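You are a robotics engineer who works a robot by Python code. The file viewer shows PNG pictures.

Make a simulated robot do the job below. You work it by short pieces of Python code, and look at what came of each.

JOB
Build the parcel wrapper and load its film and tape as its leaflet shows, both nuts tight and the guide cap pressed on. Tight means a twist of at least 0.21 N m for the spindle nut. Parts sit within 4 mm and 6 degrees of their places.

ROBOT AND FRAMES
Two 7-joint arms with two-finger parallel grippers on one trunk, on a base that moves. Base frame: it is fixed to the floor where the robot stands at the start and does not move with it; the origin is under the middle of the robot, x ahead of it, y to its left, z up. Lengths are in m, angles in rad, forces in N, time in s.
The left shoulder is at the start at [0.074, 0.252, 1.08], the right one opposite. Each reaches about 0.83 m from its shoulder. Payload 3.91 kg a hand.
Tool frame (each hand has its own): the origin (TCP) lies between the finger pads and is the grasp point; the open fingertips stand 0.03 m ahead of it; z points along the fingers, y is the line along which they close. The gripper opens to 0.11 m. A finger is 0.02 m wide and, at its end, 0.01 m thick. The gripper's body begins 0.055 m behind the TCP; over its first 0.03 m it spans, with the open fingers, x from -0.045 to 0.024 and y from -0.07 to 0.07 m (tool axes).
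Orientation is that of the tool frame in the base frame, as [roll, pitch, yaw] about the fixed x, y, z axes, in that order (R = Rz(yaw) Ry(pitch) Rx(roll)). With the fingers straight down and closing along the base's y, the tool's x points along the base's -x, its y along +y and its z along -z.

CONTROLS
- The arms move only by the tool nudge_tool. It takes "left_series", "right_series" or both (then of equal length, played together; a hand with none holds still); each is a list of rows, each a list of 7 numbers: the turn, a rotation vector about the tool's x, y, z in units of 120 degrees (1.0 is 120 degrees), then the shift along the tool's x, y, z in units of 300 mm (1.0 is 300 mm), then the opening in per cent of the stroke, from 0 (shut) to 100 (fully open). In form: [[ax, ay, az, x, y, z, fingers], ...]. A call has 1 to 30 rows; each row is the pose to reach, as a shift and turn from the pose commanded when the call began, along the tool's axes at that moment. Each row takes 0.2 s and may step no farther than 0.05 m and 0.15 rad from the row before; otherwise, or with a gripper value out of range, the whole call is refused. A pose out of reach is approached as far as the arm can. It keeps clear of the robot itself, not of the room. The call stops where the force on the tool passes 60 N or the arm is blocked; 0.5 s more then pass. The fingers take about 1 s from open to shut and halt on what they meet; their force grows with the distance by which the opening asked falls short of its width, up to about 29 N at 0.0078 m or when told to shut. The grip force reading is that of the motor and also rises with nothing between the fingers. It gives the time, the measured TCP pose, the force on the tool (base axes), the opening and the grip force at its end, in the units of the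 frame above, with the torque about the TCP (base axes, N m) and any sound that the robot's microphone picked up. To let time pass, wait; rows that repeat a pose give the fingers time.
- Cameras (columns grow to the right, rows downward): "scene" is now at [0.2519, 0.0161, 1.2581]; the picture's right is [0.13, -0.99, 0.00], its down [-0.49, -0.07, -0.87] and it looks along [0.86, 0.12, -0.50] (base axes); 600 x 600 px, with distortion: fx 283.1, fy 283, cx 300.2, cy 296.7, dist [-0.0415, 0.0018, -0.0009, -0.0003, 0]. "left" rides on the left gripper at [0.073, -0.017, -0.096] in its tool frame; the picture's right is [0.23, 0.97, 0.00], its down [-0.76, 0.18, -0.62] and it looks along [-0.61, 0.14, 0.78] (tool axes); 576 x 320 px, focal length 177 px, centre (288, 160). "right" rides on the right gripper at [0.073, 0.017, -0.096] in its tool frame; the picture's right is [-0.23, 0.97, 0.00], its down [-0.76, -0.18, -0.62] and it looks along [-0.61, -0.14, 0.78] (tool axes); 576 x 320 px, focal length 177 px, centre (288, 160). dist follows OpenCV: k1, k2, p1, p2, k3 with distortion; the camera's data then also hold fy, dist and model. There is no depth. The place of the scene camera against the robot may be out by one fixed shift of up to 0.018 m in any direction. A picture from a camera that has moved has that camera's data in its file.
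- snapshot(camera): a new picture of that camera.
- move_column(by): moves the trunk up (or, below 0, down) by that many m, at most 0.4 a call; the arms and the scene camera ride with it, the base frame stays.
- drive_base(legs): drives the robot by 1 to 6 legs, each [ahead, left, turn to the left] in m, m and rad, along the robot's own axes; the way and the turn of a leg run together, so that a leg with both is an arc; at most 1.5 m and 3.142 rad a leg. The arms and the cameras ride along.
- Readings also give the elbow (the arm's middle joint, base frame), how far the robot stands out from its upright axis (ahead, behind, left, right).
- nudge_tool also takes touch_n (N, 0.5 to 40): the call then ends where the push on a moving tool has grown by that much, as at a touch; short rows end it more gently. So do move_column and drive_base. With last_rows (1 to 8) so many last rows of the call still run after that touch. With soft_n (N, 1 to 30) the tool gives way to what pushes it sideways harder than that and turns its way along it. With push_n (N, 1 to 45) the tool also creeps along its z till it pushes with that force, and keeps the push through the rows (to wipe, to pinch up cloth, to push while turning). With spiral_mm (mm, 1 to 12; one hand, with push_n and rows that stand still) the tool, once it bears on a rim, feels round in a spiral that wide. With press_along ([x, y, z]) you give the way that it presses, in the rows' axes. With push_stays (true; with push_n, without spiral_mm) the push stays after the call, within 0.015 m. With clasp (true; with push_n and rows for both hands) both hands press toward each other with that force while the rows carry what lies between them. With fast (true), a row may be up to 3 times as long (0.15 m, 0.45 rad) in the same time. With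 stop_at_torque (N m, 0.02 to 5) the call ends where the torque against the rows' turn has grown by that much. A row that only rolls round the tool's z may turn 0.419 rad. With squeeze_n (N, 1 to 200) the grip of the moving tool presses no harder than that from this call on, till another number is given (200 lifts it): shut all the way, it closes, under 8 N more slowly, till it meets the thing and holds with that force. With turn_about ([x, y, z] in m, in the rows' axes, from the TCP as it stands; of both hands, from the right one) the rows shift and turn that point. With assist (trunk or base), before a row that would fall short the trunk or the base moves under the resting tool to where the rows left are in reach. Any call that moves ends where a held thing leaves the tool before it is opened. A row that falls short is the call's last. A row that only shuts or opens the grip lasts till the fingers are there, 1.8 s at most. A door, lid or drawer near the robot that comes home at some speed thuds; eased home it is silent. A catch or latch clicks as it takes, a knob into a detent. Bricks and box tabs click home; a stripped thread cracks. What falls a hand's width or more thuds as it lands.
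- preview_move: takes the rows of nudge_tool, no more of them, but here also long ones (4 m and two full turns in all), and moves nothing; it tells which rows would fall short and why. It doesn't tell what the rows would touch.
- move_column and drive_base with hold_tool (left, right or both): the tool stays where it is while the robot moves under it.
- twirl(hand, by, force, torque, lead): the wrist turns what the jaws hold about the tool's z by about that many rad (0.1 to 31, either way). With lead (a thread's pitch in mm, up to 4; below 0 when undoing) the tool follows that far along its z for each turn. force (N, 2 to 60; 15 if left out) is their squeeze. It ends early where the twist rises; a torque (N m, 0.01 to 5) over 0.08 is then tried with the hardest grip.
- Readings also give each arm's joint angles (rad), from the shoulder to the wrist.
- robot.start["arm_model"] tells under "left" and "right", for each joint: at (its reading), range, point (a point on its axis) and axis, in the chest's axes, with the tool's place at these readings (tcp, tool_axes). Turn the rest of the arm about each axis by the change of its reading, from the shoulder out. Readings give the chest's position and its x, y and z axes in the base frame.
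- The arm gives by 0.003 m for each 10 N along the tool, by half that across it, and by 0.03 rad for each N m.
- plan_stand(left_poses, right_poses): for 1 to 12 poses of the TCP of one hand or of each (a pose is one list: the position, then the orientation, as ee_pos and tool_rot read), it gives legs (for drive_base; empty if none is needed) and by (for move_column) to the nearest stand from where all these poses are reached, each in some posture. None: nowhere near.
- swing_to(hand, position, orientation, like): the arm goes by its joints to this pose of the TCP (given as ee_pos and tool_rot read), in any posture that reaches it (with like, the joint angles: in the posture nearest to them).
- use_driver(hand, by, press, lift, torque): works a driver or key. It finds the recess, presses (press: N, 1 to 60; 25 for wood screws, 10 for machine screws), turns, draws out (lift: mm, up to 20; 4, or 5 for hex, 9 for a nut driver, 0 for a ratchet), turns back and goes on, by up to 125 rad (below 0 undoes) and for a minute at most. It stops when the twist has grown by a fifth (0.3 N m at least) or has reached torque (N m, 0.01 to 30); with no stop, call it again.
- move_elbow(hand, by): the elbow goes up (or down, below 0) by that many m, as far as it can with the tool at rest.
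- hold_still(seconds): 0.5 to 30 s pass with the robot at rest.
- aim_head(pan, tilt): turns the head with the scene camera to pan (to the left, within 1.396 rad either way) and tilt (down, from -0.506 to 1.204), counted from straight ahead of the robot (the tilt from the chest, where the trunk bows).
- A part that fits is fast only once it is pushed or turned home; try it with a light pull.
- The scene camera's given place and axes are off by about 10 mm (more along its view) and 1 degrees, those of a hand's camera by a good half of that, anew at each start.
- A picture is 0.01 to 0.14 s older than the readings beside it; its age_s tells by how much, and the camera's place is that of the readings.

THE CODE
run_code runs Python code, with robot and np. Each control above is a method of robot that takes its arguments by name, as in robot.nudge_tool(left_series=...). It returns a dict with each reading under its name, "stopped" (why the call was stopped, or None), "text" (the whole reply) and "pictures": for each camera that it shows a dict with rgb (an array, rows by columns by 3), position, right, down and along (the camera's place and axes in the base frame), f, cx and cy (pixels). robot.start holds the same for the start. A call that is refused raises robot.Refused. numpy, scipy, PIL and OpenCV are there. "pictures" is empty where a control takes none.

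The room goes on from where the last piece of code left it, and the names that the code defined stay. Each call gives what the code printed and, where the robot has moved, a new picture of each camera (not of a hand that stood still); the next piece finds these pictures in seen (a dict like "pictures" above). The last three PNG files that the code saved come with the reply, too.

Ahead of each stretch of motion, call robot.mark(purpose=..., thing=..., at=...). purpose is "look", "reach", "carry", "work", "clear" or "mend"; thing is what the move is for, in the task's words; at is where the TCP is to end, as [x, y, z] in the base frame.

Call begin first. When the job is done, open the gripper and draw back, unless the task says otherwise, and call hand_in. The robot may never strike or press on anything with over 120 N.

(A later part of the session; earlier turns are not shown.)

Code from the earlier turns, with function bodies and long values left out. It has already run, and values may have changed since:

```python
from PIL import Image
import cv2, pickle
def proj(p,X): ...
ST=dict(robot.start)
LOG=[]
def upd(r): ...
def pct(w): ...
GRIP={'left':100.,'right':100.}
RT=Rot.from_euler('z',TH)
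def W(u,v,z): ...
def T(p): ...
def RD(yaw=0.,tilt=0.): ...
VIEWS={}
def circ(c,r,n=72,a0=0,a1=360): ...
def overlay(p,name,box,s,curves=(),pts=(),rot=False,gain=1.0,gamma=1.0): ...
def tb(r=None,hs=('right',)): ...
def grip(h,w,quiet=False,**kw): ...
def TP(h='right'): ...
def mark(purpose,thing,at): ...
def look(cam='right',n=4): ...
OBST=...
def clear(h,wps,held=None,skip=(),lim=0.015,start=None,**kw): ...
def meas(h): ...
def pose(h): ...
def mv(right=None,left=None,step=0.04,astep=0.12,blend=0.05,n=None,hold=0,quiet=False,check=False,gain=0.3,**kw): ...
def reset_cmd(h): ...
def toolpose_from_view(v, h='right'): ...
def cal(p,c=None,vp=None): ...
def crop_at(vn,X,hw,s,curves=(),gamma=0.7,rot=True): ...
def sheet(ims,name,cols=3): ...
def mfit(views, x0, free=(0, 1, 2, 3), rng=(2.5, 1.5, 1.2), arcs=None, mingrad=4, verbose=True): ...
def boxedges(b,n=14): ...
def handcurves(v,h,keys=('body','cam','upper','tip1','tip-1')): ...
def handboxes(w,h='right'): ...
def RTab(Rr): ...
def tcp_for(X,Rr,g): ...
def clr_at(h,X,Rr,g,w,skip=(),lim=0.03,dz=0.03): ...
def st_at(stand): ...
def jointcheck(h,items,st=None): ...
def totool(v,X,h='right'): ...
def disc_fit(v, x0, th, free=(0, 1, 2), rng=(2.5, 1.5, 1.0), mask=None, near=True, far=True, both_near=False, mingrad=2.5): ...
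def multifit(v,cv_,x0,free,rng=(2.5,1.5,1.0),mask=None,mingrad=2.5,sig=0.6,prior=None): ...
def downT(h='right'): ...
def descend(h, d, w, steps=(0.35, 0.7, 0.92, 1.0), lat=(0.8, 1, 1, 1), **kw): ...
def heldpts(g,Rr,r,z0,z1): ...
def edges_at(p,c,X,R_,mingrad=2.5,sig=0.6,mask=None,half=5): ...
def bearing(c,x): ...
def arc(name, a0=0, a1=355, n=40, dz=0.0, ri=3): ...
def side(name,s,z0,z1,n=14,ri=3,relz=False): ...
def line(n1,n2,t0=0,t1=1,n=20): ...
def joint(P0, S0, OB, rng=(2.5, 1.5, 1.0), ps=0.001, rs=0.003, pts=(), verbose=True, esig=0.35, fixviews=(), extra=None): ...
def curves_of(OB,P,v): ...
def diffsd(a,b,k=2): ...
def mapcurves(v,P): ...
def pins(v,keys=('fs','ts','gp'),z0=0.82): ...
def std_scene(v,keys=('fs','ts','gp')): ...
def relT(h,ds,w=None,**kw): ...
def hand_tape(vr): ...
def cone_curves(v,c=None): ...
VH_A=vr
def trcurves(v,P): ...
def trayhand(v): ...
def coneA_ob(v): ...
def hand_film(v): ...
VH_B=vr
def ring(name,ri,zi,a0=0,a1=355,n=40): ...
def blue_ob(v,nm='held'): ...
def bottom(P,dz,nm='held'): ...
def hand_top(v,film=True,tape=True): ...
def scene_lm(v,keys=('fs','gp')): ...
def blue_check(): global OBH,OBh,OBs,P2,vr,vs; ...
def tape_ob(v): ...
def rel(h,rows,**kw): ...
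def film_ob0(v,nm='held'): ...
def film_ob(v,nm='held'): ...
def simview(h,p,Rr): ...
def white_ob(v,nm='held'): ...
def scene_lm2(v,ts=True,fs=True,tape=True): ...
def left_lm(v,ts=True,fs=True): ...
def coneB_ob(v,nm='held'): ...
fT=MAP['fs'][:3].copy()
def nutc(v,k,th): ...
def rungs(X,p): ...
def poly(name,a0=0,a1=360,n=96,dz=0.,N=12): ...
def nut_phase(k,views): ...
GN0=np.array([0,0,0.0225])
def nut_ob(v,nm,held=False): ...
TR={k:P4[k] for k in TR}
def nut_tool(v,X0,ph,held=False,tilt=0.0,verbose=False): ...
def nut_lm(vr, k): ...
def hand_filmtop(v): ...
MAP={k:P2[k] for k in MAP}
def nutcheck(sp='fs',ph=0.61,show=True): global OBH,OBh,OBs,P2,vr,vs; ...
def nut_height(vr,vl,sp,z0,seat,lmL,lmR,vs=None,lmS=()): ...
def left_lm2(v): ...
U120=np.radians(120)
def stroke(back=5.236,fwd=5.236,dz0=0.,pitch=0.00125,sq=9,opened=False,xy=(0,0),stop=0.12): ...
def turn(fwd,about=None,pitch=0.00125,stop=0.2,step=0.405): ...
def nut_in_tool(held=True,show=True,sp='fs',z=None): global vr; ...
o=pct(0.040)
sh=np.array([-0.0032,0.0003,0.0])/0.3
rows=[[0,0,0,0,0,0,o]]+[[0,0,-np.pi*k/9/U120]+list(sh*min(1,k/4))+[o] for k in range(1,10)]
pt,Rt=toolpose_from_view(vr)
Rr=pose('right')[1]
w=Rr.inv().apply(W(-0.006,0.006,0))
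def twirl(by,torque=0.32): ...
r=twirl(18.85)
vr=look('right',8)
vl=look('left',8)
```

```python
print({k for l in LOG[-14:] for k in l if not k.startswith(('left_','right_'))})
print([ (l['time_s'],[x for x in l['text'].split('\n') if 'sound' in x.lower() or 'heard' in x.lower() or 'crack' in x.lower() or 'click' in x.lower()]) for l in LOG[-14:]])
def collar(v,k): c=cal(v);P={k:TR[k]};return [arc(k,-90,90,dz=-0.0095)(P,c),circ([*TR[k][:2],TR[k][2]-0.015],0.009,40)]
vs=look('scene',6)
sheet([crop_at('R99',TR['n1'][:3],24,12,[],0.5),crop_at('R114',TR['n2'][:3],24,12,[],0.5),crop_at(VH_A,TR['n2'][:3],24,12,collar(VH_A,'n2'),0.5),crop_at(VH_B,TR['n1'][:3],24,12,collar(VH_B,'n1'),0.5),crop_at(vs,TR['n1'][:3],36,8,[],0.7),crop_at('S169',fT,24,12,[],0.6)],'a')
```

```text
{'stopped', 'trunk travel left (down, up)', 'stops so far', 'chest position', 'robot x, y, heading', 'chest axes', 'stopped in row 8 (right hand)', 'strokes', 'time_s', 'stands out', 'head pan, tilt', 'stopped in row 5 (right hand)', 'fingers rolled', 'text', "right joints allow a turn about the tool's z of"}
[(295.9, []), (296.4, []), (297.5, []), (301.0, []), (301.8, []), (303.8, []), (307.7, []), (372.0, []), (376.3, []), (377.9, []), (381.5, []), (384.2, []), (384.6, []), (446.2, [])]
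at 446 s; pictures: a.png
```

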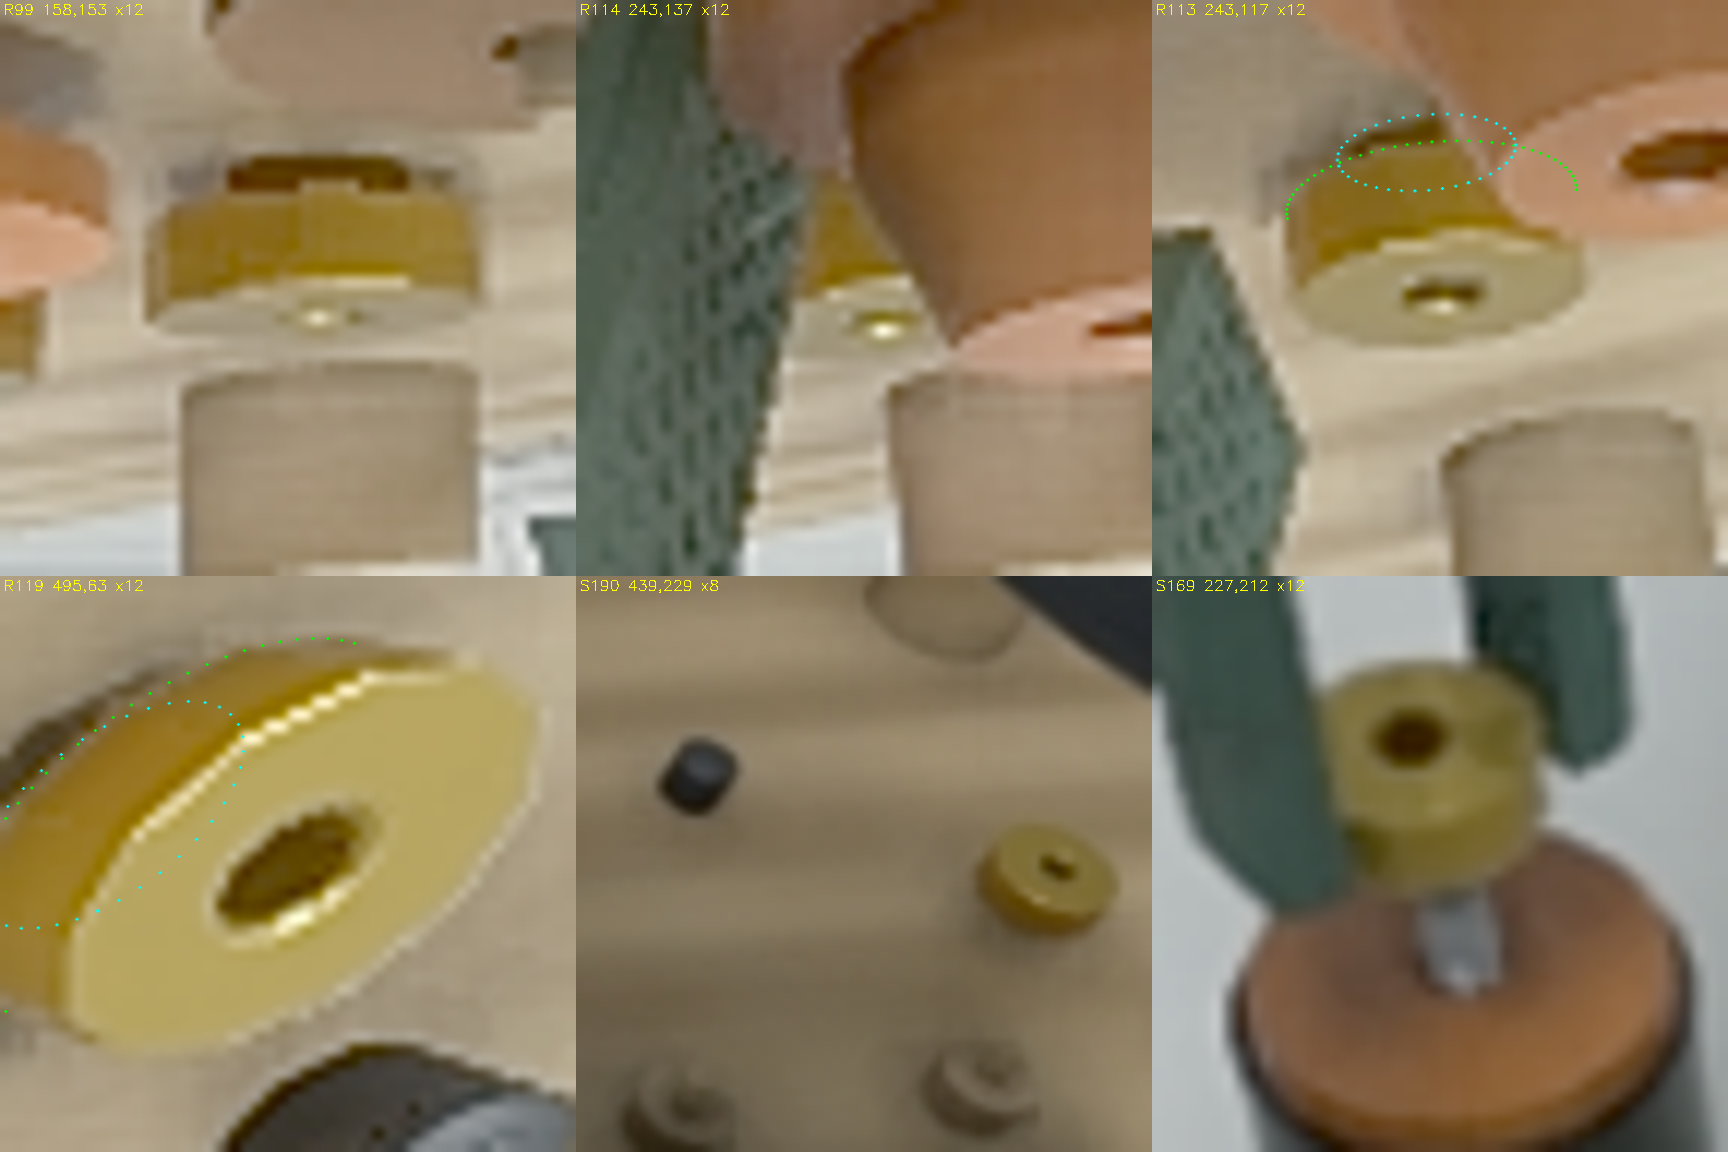

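```python
import inspect
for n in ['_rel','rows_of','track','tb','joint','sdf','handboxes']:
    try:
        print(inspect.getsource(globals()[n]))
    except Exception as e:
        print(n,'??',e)
print(OBST)
print(TR)
Image.fromarray(robot.snapshot(camera='scene')['pictures']['scene']['rgb']).resize((1200,1200),Image.BICUBIC).save('a.png')
Image.fromarray(robot.snapshot(camera='right')['pictures']['right']['rgb']).resize((1152,640),Image.BICUBIC).save('b.png')
Image.fromarray(robot.snapshot(camera='left')['pictures']['left']['rgb']).resize((1152,640),Image.BICUBIC).save('c.png')
```

```text
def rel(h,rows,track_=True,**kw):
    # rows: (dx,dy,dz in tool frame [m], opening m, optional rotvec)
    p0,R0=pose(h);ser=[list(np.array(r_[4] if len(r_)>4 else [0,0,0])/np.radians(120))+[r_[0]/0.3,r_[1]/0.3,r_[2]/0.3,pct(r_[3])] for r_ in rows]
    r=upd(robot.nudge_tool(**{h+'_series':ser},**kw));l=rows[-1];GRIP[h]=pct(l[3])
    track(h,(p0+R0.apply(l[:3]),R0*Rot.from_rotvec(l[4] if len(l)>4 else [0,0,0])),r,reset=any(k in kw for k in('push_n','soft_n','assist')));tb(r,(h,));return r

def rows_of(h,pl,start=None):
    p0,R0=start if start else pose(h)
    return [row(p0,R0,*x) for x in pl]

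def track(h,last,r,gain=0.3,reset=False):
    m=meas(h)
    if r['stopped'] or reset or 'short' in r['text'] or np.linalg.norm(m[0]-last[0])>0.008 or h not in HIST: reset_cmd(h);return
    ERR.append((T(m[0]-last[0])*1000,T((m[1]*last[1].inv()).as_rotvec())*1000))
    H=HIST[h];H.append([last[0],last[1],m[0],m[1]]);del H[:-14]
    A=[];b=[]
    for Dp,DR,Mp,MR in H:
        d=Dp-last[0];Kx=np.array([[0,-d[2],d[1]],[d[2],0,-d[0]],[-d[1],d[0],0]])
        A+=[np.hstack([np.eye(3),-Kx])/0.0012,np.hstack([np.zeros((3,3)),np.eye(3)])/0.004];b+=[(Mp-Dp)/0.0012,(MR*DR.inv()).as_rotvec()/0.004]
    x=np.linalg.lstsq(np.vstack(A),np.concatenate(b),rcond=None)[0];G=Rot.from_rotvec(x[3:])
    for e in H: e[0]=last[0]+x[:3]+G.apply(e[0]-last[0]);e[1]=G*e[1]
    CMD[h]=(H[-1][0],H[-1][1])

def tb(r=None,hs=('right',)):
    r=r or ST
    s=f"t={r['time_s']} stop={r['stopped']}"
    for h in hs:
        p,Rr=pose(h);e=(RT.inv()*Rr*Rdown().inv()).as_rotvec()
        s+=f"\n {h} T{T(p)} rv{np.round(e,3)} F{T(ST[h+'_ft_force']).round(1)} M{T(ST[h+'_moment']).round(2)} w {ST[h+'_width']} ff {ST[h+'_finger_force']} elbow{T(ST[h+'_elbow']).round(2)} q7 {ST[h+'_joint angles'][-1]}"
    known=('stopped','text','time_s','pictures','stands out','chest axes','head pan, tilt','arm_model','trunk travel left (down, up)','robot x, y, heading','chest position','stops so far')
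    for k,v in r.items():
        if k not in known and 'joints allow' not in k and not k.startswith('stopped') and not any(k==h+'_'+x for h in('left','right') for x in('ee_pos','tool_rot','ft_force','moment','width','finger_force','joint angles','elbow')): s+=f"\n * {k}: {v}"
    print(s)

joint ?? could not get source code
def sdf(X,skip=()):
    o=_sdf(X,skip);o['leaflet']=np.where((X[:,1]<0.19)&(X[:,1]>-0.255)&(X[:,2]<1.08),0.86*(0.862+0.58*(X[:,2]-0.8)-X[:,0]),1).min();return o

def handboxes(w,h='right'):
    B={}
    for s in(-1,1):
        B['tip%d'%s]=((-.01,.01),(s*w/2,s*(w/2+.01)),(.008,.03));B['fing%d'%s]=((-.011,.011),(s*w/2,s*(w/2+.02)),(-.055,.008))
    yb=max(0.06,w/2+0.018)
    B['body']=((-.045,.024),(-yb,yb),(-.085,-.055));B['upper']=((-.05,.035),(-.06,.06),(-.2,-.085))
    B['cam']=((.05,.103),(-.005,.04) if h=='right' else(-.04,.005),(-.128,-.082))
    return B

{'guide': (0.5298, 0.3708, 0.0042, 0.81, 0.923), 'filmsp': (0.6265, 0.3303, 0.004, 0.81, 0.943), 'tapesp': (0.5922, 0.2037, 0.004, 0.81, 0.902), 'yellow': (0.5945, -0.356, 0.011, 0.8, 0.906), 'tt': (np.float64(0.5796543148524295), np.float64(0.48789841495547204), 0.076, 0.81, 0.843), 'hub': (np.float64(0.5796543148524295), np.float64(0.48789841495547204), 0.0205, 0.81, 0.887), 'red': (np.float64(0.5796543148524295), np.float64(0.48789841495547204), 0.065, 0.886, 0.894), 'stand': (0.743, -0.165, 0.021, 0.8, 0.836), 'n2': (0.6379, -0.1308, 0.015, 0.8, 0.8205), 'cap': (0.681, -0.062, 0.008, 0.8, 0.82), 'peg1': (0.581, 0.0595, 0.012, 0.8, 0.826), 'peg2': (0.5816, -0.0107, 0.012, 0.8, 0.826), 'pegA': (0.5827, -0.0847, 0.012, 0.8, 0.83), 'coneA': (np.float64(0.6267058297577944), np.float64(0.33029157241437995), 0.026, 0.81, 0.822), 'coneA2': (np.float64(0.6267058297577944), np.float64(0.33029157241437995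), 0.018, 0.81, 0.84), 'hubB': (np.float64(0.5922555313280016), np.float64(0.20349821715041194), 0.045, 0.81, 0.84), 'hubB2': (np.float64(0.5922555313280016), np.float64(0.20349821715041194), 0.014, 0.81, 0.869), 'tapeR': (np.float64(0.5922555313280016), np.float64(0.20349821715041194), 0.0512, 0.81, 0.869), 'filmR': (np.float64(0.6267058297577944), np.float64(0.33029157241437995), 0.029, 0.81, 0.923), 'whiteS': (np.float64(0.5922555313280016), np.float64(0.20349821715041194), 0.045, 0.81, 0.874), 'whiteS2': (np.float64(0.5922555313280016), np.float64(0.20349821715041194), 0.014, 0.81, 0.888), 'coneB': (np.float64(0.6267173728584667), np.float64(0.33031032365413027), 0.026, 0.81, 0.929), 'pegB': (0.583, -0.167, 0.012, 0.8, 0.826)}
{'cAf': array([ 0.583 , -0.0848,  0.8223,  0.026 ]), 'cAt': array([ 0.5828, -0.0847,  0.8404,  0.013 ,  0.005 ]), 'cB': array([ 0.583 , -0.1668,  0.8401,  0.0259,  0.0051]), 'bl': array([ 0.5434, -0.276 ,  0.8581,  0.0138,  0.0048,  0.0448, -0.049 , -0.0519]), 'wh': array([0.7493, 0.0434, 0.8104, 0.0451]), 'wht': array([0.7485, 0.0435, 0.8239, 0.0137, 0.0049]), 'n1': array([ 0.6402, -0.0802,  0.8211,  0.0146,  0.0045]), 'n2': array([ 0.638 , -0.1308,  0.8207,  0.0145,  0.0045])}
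at 446 s; pictures: a.png, b.png, c.png
```

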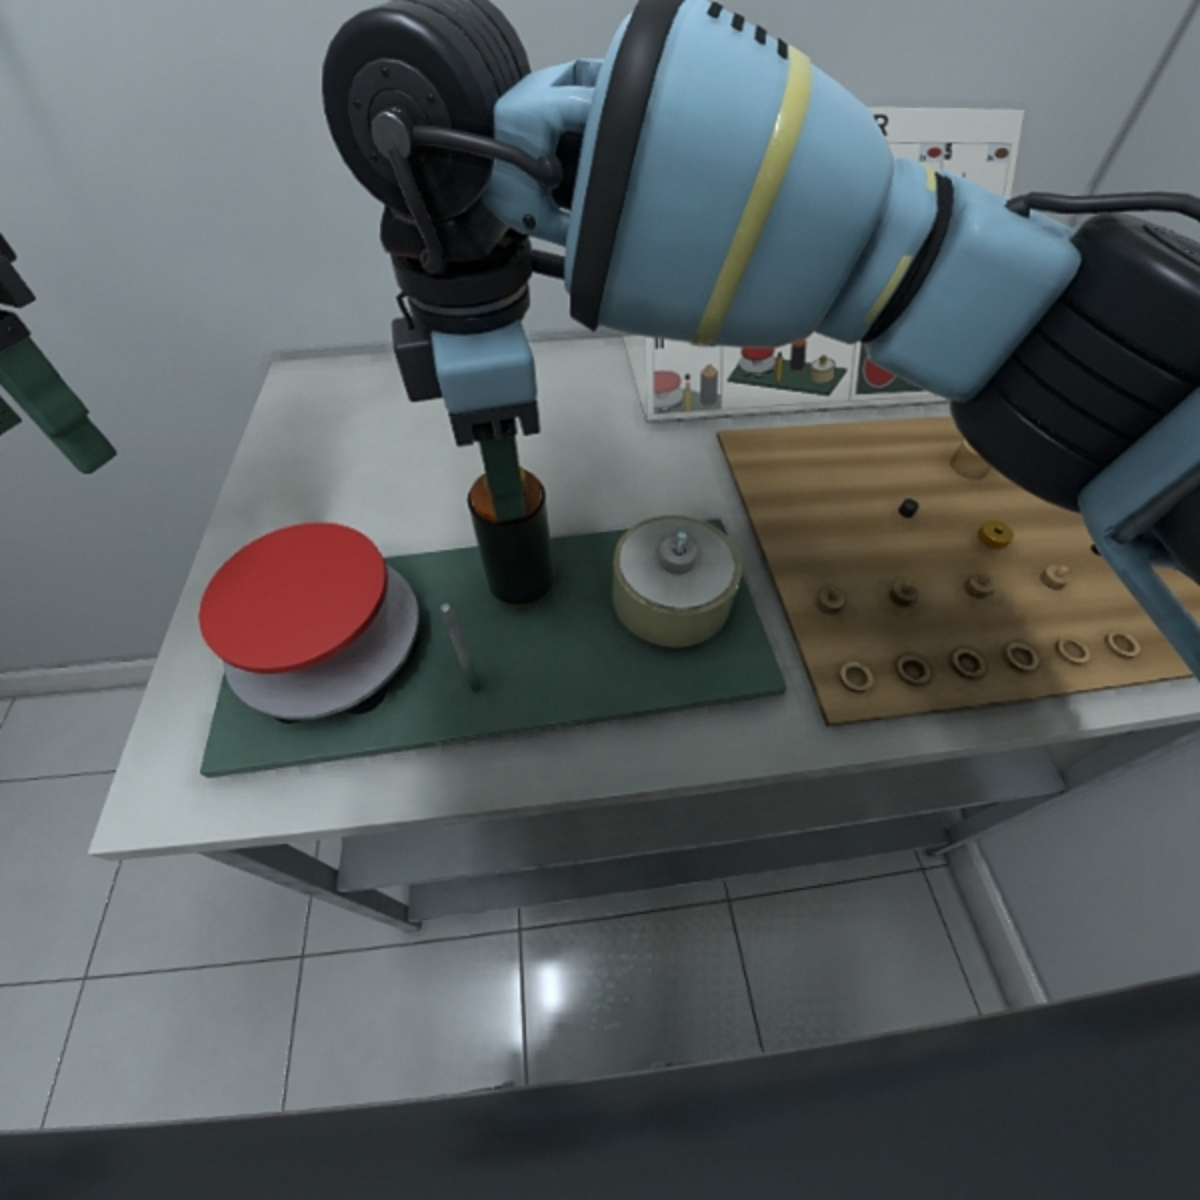

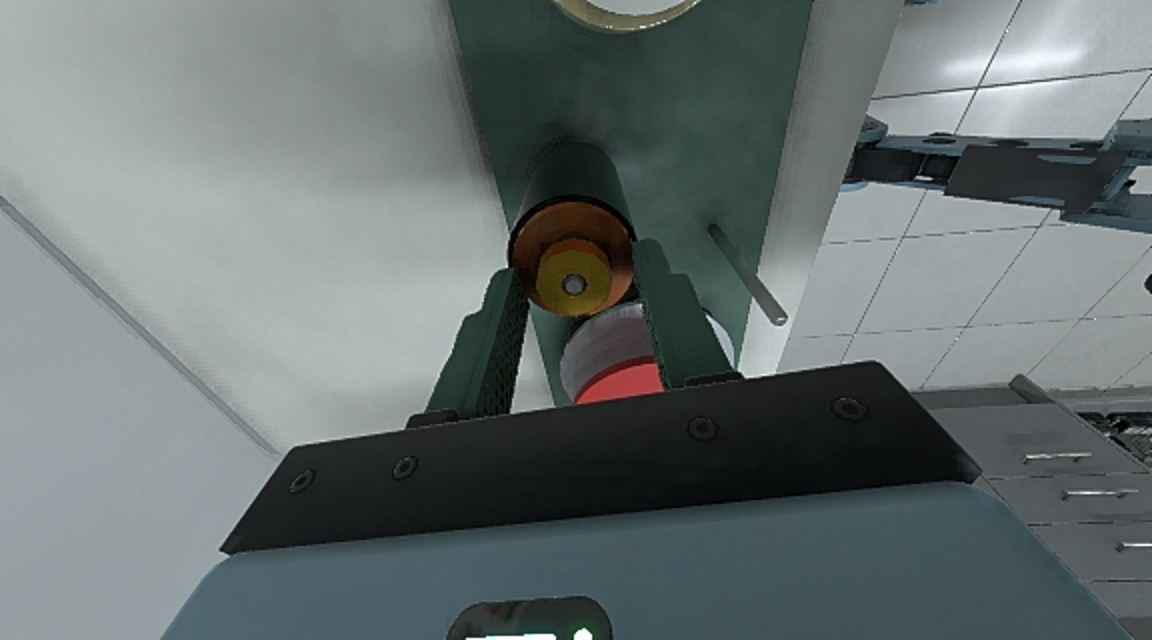

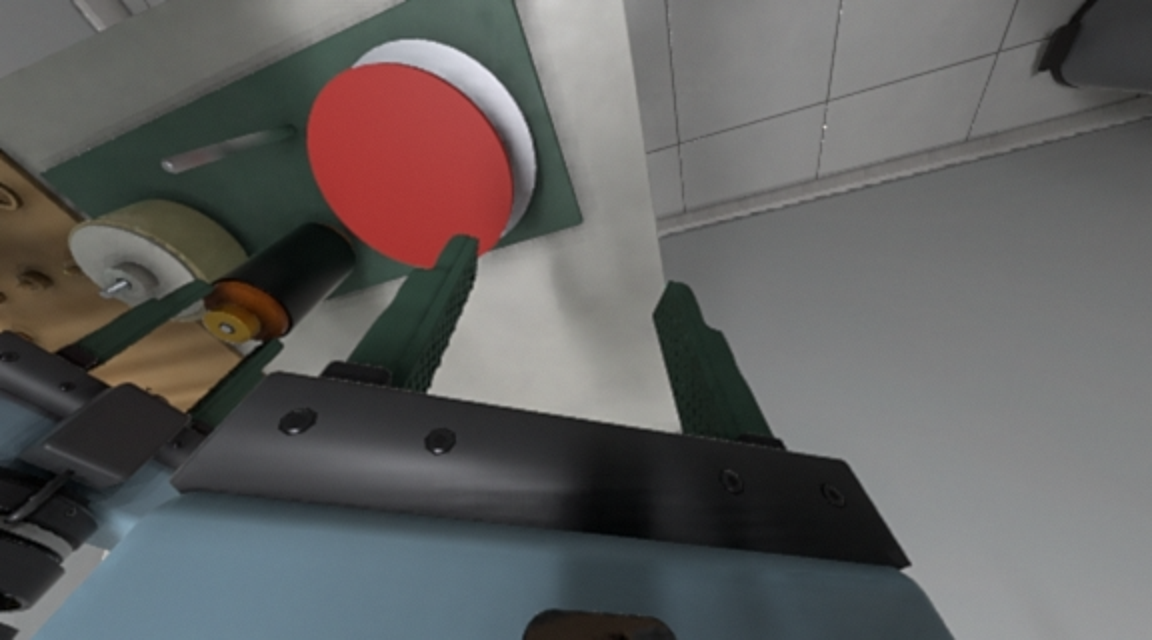

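```python
mark('work','film spindle nut',(0.626,0.3305,0.963))
back=4.264;n=11;o=pct(0.042);sh=np.array([0.0007,-0.0007,0.0015])/0.3
rows=[[0,0,-back*k/n/U120]+list(sh*k/n)+[o] for k in range(1,n+1)]
r=upd(robot.nudge_tool(right_series=rows));GRIP['right']=o;reset_cmd('right');tb(r)
g=nut_in_tool(held=False,z=0.944)
```

```text
t=448.9 stop=None
 right T[0.6257 0.3302 0.9643] rv[-0.001 -0.006 -0.296] F[0.1 0.4 0.8] M[-0.03 -0.01  0.02] w 0.0416 ff 0.0 elbow[0.5  0.05 1.1 ] q7 -1.588
nut in tool [-0.0013  0.      0.0194] phase -0.3 nut [0.6257 0.3294 0.9446] TCP [0.6243 0.3298 0.9639] axis [ 0.0081 -0.0021 -1.    ]
at 449 s; pictures: scene, right, b.png
```

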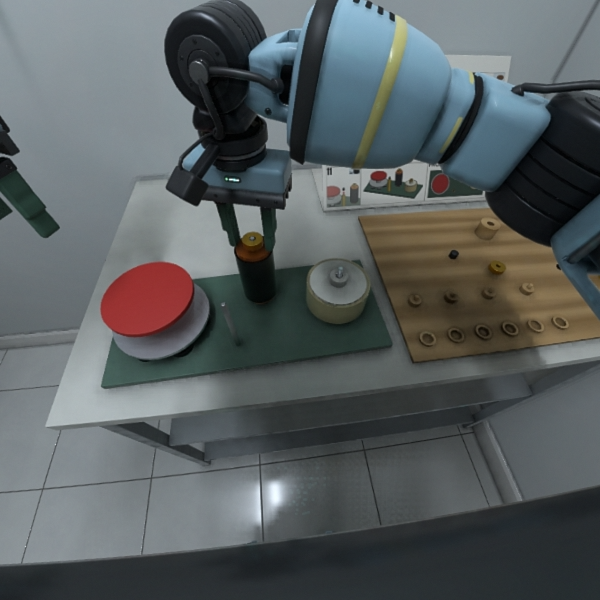

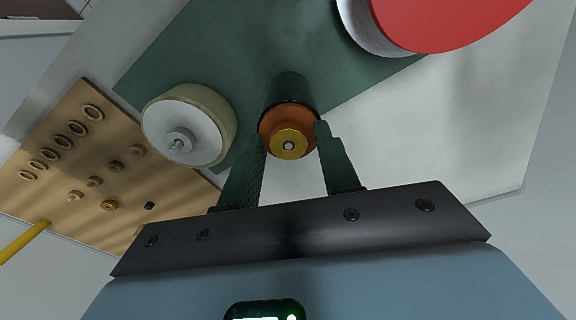

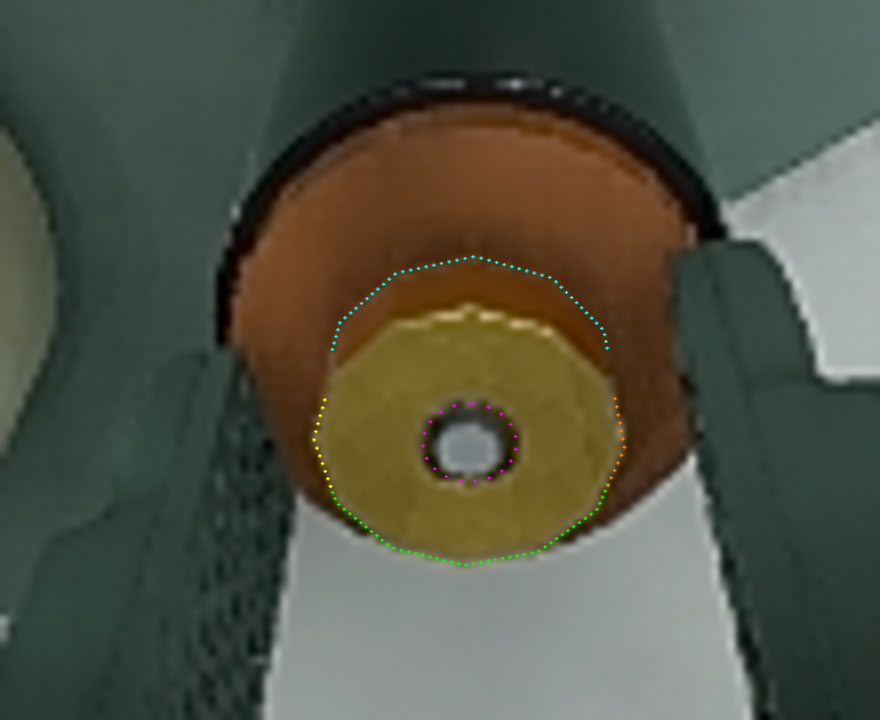

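```python
r=grip('right',0,squeeze_n=200)
M0=T(r['right_moment']);print('M0',M0)
assert 0.025<r['right_width']<0.032
def slow_tighten(about,stop=0.27,step=0.025,n=30):
    q0=ST['right_joint angles'][-1];R0=meas('right')[1]
    rows=[[0,0,step*k/U120,0,0,0.00125*step*k/(2*np.pi)/0.3,0] for k in range(1,n+1)]
    r=upd(robot.nudge_tool(right_series=rows,stop_at_torque=stop,turn_about=list(about)));GRIP['right']=0;reset_cmd('right');tb(r)
    print('turned',(R0.inv()*meas('right')[1]).as_rotvec().round(3));print(r['text'][-900:]);return r
r=slow_tighten((-0.001,0,0))
```

```text
t=449.4 stop=None
 right T[0.6257 0.3302 0.9643] rv[-0.001 -0.006 -0.296] F[-0.2 -0.1  0.5] M[-0.15 -0.01  0.02] w 0.0276 ff 29.3 elbow[0.5  0.05 1.1 ] q7 -1.588
 * left_mean force: [0.06, 0.12, 0.04]
 * right_mean force: [-0.35, 0.04, -0.14]
M0 [-0.1483 -0.0104  0.02  ]
t=451.1 stop=stopped in row 6 (right hand): the torque grew by the amount asked; the commanded pose is now the measured one
 right T[0.6261 0.3297 0.9642] rv[-0.002  0.    -0.409] F[0.1 0.7 0.9] M[ 0.07 -0.2  -0.22] w 0.027 ff 29.4 elbow[0.5  0.05 1.1 ] q7 -1.482
turned [0.002 0.006 0.112]
rce: 0.0
left_joint angles: [2.328, 0.871, -1.471, 1.738, -1.374, 1.819, -2.733]
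left_elbow: [0.1744, 0.8848, 1.1513]
right_ee_pos: [0.5142, 0.4862, 0.9642]
right_tool_rot: [-3.14, 0.0, 3.005]
right_ft_force: [-0.1, 0.7, 0.9]
right_moment: [0.12, -0.17, -0.22]
right_width: 0.027
right_finger_force: 29.4
right_joint angles: [2.112, 0.127, -1.407, 1.386, -1.587, 1.738, -1.482]
right_elbow: [0.4701, 0.1855, 1.1028]
right joints allow a turn about the tool's z of: [4.538, -1.396]
trunk travel left (down, up): [-0.358, 0.156]
robot x, y, heading: [0.0097, 0.3325, 0.265]
stands out: [0.575, 0.304, 0.558, 0.332]
chest position: [0.0613, 0.349, 1.1041]
chest axes: [[0.8341, 0.2263, -0.5031], [-0.2618, 0.9651, 0.0], [0.4855, 0.1317, 0.8642]]
head pan, tilt: [-0.08, 0.949]
stops so far: 2
stopped in row 6 (right hand): the torque grew by the amount asked; the commanded pose is now the measured one
at 451 s; pictures: scene, right
```

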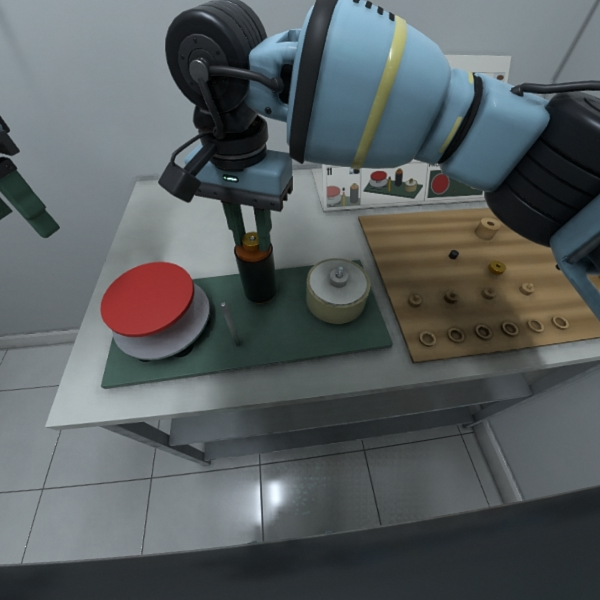

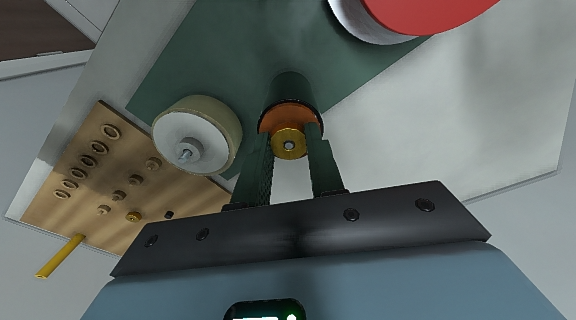

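```python
for l in LOG[-22:]:
    print(l['time_s'],'F',T(l['right_ft_force']).round(1),'M',T(l['right_moment']).round(2),'w',l['right_width'],'ff',l['right_finger_force'],'q7',l['right_joint angles'][-1],'yaw',l['right_tool_rot'][2],(l['stopped'] or '')[:60])
g=nut_in_tool(held=True,z=0.944)
for i in range(3):
    s=robot.snapshot(camera='right');print({k:v for k,v in s.items() if 'moment' in k or 'force' in k or k=='time_s'})
```

```text
286.4 F [-0.   0.2  0.4] M [0. 0. 0.] w 0.0497 ff 19.6 q7 -2.197 yaw -2.567 
287.9 F [-0.5  0.2 -0.2] M [0. 0. 0.] w 0.0497 ff 20.1 q7 -2.197 yaw -2.567 
290.1 F [-0.2 -0.4  0.5] M [-0.02 -0.    0.05] w 0.0497 ff 19.6 q7 -2.192 yaw -2.567 stopped in row 7 (right hand): the force on the tool changed
290.6 F [-0.8  0.1  0.9] M [ 0.02 -0.01  0.  ] w 0.0659 ff 0.0 q7 -2.19 yaw -2.567 
294.3 F [-1.1  0.3 -1. ] M [-0.    0.07 -0.03] w 0.0421 ff 0.0 q7 -2.621 yaw -2.859 
295.9 F [-0.1 -0.4  0. ] M [-0.03 -0.   -0.02] w 0.0421 ff 0.1 q7 -2.635 yaw -2.859 
296.4 F [0.3 0.1 0. ] M [-0.03 -0.02 -0.03] w 0.0421 ff 0.0 q7 -2.625 yaw -2.859 
297.5 F [ 0.2 -0.5 -0.4] M [0.03 0.   0.02] w 0.0284 ff 20.1 q7 -2.625 yaw -2.859 
301.0 F [-0.5  1.  -0.4] M [-0.05  0.01 -0.01] w 0.0284 ff 19.8 q7 -2.496 yaw -2.271 
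301.8 F [-1.  -0.2 -0.3] M [ 0.    0.04 -0.04] w 0.0284 ff 19.9 q7 -2.494 yaw -2.271 
303.8 F [-0.4  1.9  0.9] M [0.03 0.   0.03] w 0.0277 ff 18.9 q7 -2.491 yaw -2.271 stopped in row 8 (right hand): the force on the tool changed
307.7 F [-3.  -0.2  1.9] M [-0.   -0.01  0.04] w 0.0273 ff 17.0 q7 2.576 yaw -1.056 
372.0 F [-0.1  0.7 -0.5] M [-0.02 -0.02  0.01] w 0.0423 ff 0.1 q7 2.599 yaw -1.07 
376.3 F [-0.6 -1.9 -0.2] M [-0.15 -0.01  0.03] w 0.0297 ff 8.1 q7 -2.522 yaw -2.232 
377.9 F [-0.2  0.5  0.6] M [ 0.02  0.03 -0.02] w 0.0282 ff 6.4 q7 -0.852 yaw 2.379 stopped in row 5 (right hand): the torque grew by the amount
381.5 F [-1.   0.4 -0.2] M [-0.   -0.04  0.08] w 0.0294 ff 10.2 q7 2.693 yaw -1.171 
384.2 F [-0.6  0.6  0.3] M [-0.02 -0.02  0.01] w 0.0404 ff 0.2 q7 -0.442 yaw 1.971 
384.6 F [ 0.4 -0.3  1.2] M [0. 0. 0.] w 0.0404 ff 0.0 q7 -0.447 yaw 1.969 
446.2 F [ 0.4 -0.4 -0.3] M [0.02 0.02 0.03] w 0.0459 ff 0.1 q7 2.681 yaw -1.152 
448.9 F [0.1 0.4 0.8] M [-0.03 -0.01  0.02] w 0.0416 ff 0.0 q7 -1.588 yaw 3.118 
449.4 F [-0.2 -0.1  0.5] M [-0.15 -0.01  0.02] w 0.0276 ff 29.3 q7 -1.588 yaw 3.117 
451.1 F [0.1 0.7 0.9] M [ 0.07 -0.2  -0.22] w 0.027 ff 29.4 q7 -1.482 yaw 3.005 stopped in row 6 (right hand): the torque grew by the amount
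nut in tool [-0.0016  0.0004  0.0199] phase 1.6 nut [0.6281 0.3293 0.9444] TCP [0.6265 0.3296 0.9643] axis [-0.0001 -0.002  -1.    ]
{}
{}
{}
at 451 s; pictures: b.png
```

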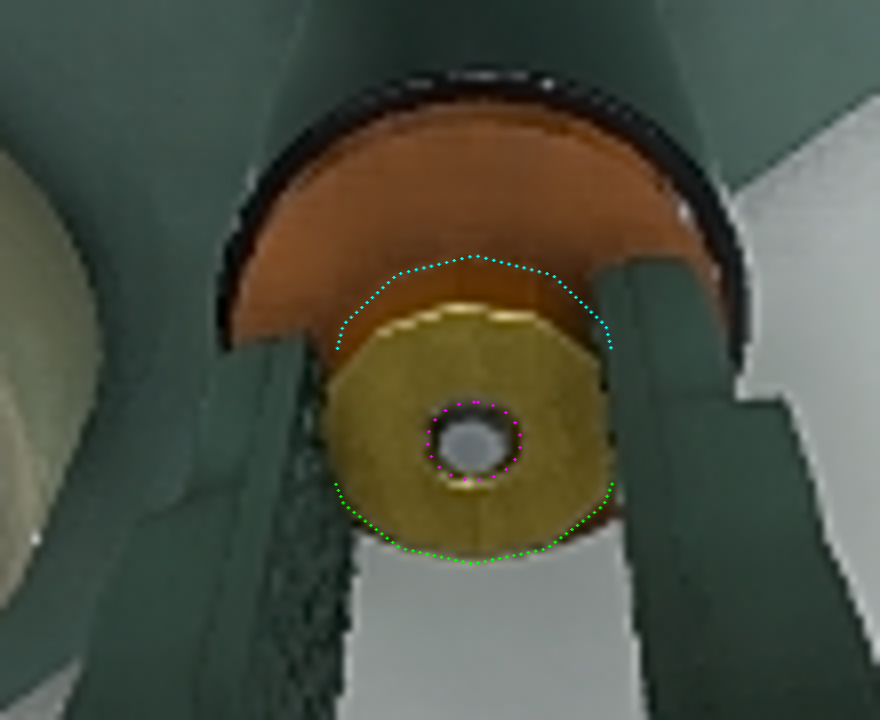

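```python
names=list(VIEWS)[-3:];print(names)
va=VIEWS[names[-2]];vb=look('right',24);vl=look('left',16);vs=look('scene',12)
def rect(v,X,hw=0.022,s=500,gamma=0.7):
    c=cal(v);g=np.linspace(-hw,hw,s);Vv,Uu=np.meshgrid(-g,-g)
    P=np.stack([X[0]+Uu.ravel(),X[1]+Vv.ravel(),np.full(s*s,X[2])],1);uv=proj(c,P).astype(np.float32).reshape(s,s,2)
    a=cv2.remap(v['rgb'].astype(np.float32),uv[...,0]-0.0,uv[...,1]-0.0,cv2.INTER_CUBIC)
    return (255*np.clip(a/255,0,1)**gamma).astype(np.uint8)
sheet([rect(va,(0.6257,0.3294,0.9446)),rect(vb,(0.6281,0.3293,0.9444)),rect(vl,(0.6269,0.3304,0.944)),rect(vs,(0.6269,0.3304,0.944))],'b',2)
```

```text
['S190', 'R191', 'R192']
at 451 s; pictures: b.png
```

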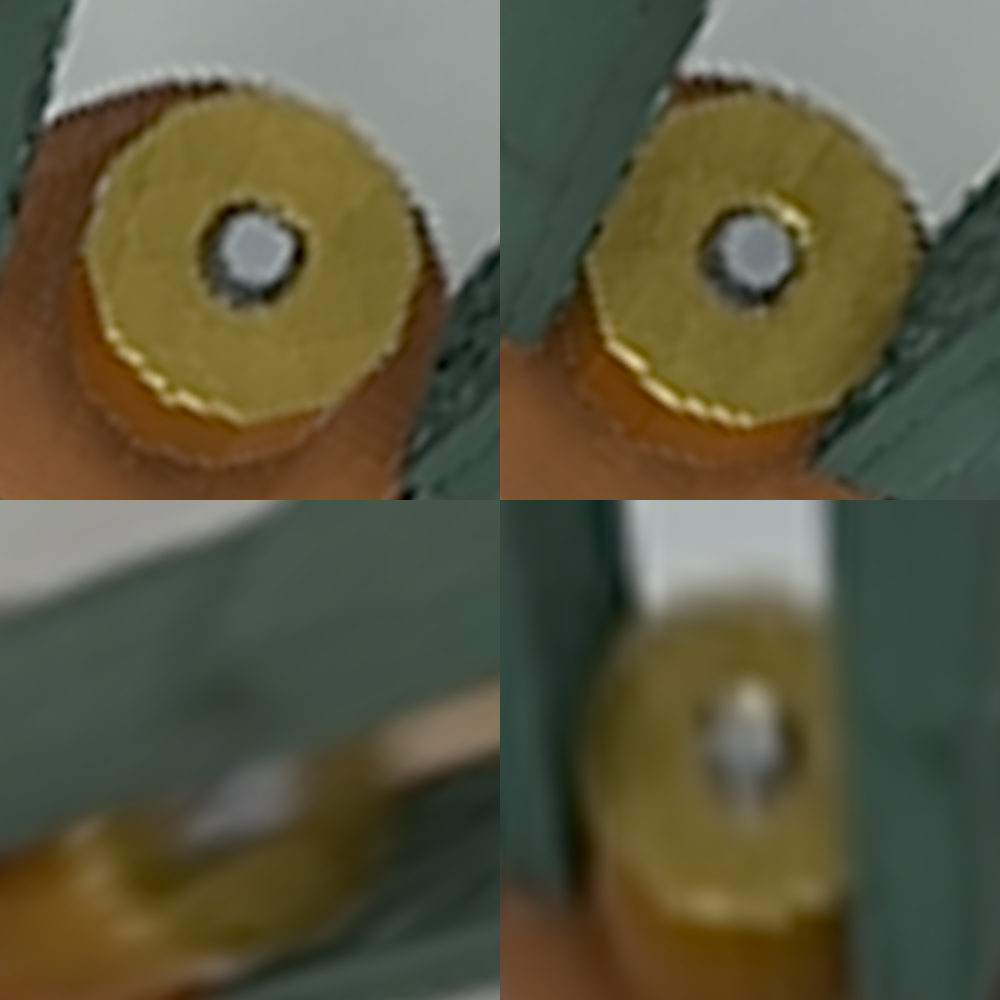

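```python
def push_turn(a,n=4,about=(-0.001,0,0),hold=2):
    R0=meas('right')[1]
    rows=[[0,0,a*k/n/U120,0,0,0,0] for k in range(1,n+1)];rows+=[rows[-1]]*hold
    r=upd(robot.nudge_tool(right_series=rows,turn_about=list(about)));GRIP['right']=0;reset_cmd('right');tb(r)
    print('turned',(R0.inv()*meas('right')[1]).as_rotvec().round(3));return r
r=push_turn(0.07)
print([l for l in r['text'].split('\n') if 'sound' in l or 'heard' in l])
vc=look('right',16)
sheet([rect(va,(0.6257,0.3294,0.9446)),rect(vc,(0.6281,0.3293,0.9444))],'b',2)
```

```text
t=452.3 stop=None
 right T[0.6255 0.3291 0.9645] rv[-0.001  0.001 -0.457] F[0.5 0.1 0.6] M[ 0.04 -0.09  0.44] w 0.027 ff 29.4 elbow[0.5  0.05 1.1 ] q7 -1.433
 * left_mean force: [-0.01, 0.11, 0.46]
 * right_mean force: [-0.11, -0.09, -0.15]
turned [-0.     0.001  0.048]
[]
at 452 s; pictures: scene, b.png
```

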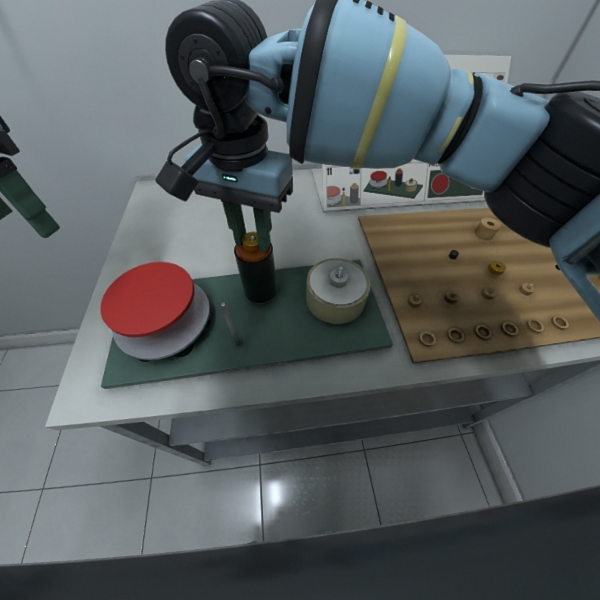

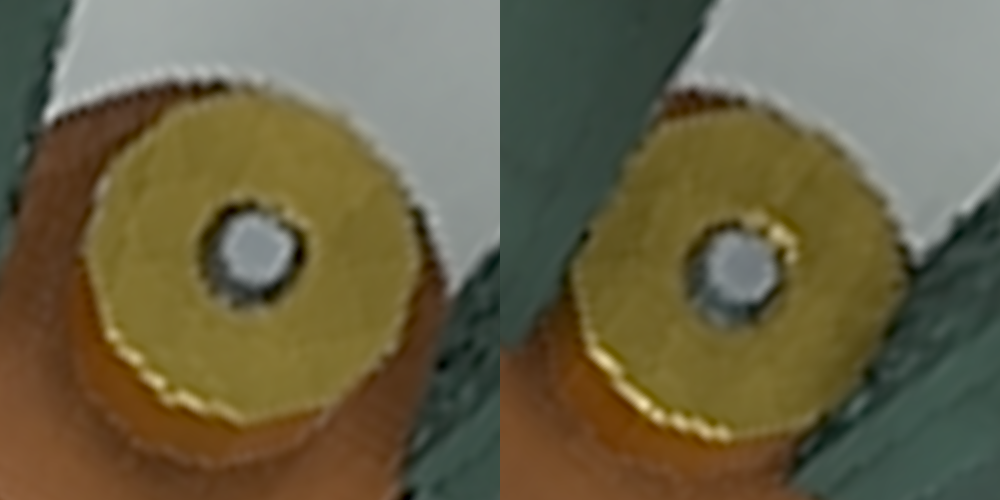

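```python
OBST['nutF']=(0.6269,0.3304,0.015,0.81,0.945)
Rn2=RD(0.166);n2=TR['n2'][:3]
Pg2=tcp_for(n2,Rn2,GN0);print(Pg2)
p0=TP()
wps=[((p0[0],p0[1],1.0),None,0.044),((0.635,0.13,0.985),RD(-0.1),0.042),((Pg2[0],Pg2[1]+0.01,0.91),Rn2,0.042),((Pg2[0],Pg2[1],Pg2[2]+0.022),Rn2,0.042)]
g0=GRIP['right'];GRIP['right']=pct(0.044)
clear('right',wps,lim=0.02,blend=0.04);mv(right=wps,blend=0.04,check='only')
GRIP['right']=g0
jointcheck('right',[('mid',W(0.635,0.13,0.985),RD(-0.1)),('n2',W(*Pg2),Rn2),('ts',W(0.5925,0.2034,0.95),Rn2)])
```

```text
[ 0.638  -0.1308  0.8432]
clearance {'filmsp': (0.0164, 'tip1', array([0.625, 0.329, 0.972])), 'n2': (0.0158, 'tip-1', array([ 0.638, -0.131,  0.865])), 'filmR': (0.0186, 'tip1', array([0.625, 0.329, 0.972])), 'coneB': (0.0126, 'tip1', array([0.625, 0.329, 0.972])), 'nutF': (0.0052, 'tip1', array([0.625, 0.329, 0.972]))}
15 every row is in reach
mid [ 2.21  0.28 -1.47  1.67 -1.45  1.69 -1.65] 0.0 elbow [0.49 0.   1.13] wrist [0.58 0.3  1.18]
n2 [ 1.98  0.81 -1.58  1.62 -1.66  1.48 -2.5 ] 0.0001 elbow [ 0.42 -0.15  1.06] wrist [0.65 0.05 1.03]
ts [ 2.16  0.14 -1.5   1.76 -1.49  1.64 -1.69] 0.0 elbow [0.5  0.05 1.12] wrist [0.52 0.36 1.14]
at 452 s; pictures: scene
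```

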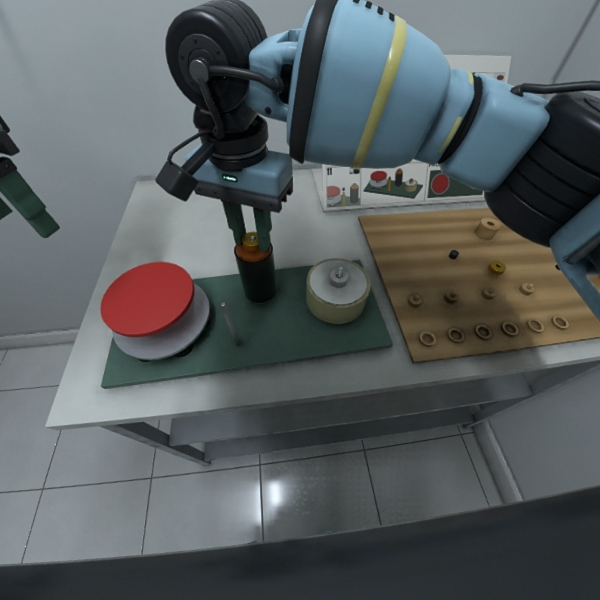

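```python
mark('clear','film spindle nut',(p0[0],p0[1],1.0))
r=grip('right',0.044);reset_cmd('right');p0=TP()
mark('reach','tape spindle nut',tuple(Pg2))
wps=[((p0[0],p0[1],1.005),None,0.044),((0.635,0.13,0.985),RD(-0.1),0.042),((Pg2[0],Pg2[1]+0.01,0.91),Rn2,0.042),((Pg2[0],Pg2[1],Pg2[2]+0.020),Rn2,0.042)]
r=mv(right=wps,blend=0.035,check=True)
vr=look('right',10)
P,ob=nut_tool(vr,n2,0.166)
pt,Rt=toolpose_from_view(vr);yaw=np.arctan2(*Rt.apply([0,1,0])[1::-1])
print(P['held'],'phase',np.degrees(P['held_p'][0]*10-yaw),'in tool',totool(vr,P['held'][:3]))
sheet([crop_at(vr,P['held'][:3],45,9,curves_of(ob,P,vr),0.7)],'b',1)
```

```text
t=452.9 stop=None
 right T[0.6255 0.3291 0.9645] rv[-0.001  0.001 -0.457] F[-0.1 -0.2 -0.3] M[-0.   -0.04  0.  ] w 0.044 ff 0.0 elbow[0.5  0.05 1.1 ] q7 -1.421
 * left_mean force: [0.11, -0.47, 0.14]
 * right_mean force: [-0.05, -0.17, -0.16]
t=456.4 stop=None
 right T[ 0.6382 -0.1311  0.8615] rv[ 0.002 -0.003  0.166] F[-0.2  0.5  0. ] M[0.   0.   0.02] w 0.0422 ff 0.0 elbow[ 0.34 -0.21  1.07] q7 -2.93
[ 0.6371 -0.1306  0.8215  0.0145  0.0045] phase -90.79735254938744 in tool [0.0009 0.0004 0.0399]
at 456 s; pictures: scene, right, b.png
```

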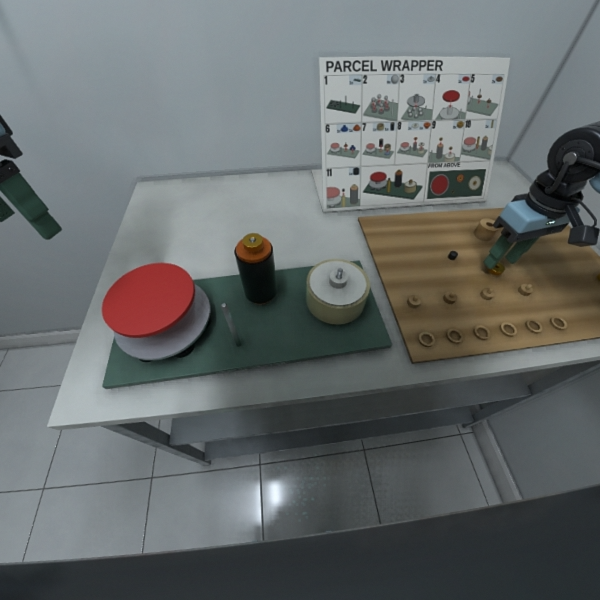

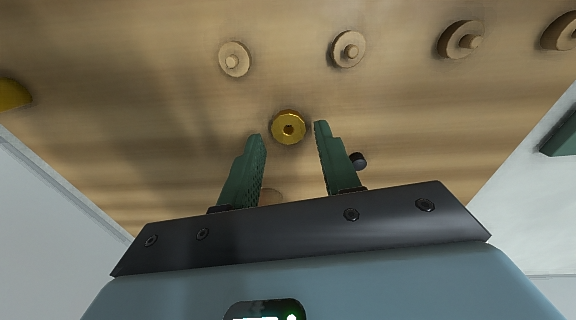

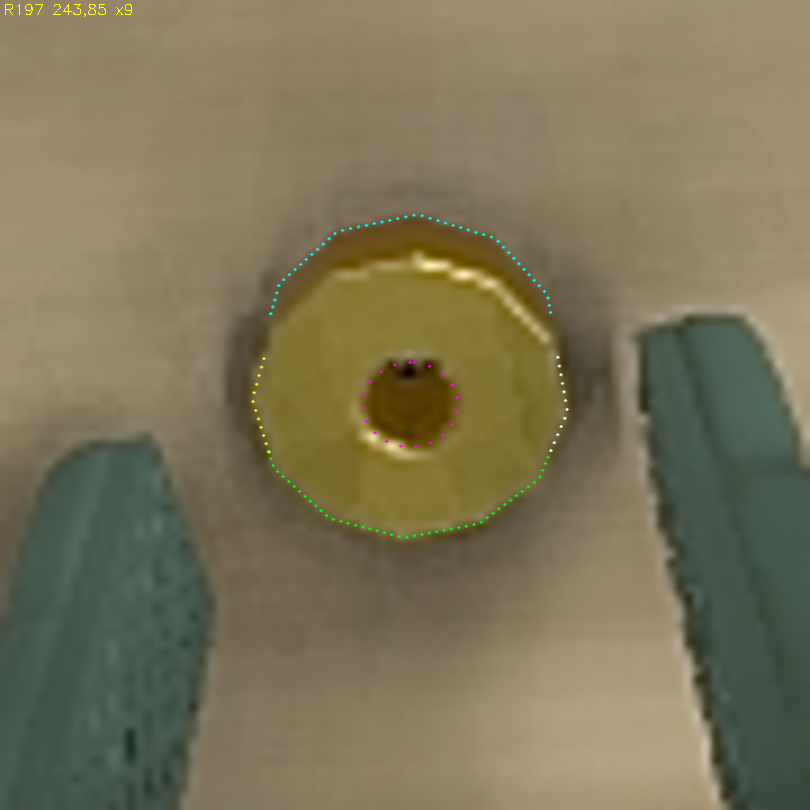

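```python
d=np.array([0.0008,0.0004,0.0178])
print(robot.preview_move(right_series=[[0,0,0,d[0]/0.3,d[1]/0.3,d[2]/0.3,pct(0.042)]])['text'])
r=descend('right',d,0.042,touch_n=6)
assert not r['stopped']
vr=look('right',8);P,ob=nut_tool(vr,n2,0.166);g=totool(vr,P['held'][:3]);print('in tool',g)
if abs(g[0])<0.0012 and abs(g[1])<0.0015:
    r=grip('right',0,squeeze_n=22)
    vr=look('right',10);P,ob=nut_tool(vr,n2,0.166,held=True);GNt=totool(vr,P['held'][:3]);print('held: in tool',GNt)
sheet([crop_at(vr,P['held'][:3],45,9,curves_of(ob,P,vr),0.7)],'b',1)
```

```text
every row is in reach
t=457.6 stop=None
 right T[ 0.6376 -0.1304  0.8438] rv[ 0.001 -0.005  0.167] F[ 0.6 -0.3 -0.8] M[-0.02 -0.02 -0.01] w 0.0422 ff 0.0 elbow[ 0.34 -0.21  1.06] q7 -2.925
in tool [ 0.0002 -0.0011  0.0219]
t=458.6 stop=None
 right T[ 0.6376 -0.1304  0.8438] rv[ 0.001 -0.005  0.167] F[ 0.7 -1.   1.3] M[-0.02 -0.01  0.03] w 0.0279 ff 18.9 elbow[ 0.34 -0.21  1.06] q7 -2.925
 * left_mean force: [-0.15, 0.12, 0.11]
 * right_mean force: [-0.23, 0.02, -0.25]
held: in tool [0.0001 0.0003 0.0223]
at 459 s; pictures: scene, right, b.png
```

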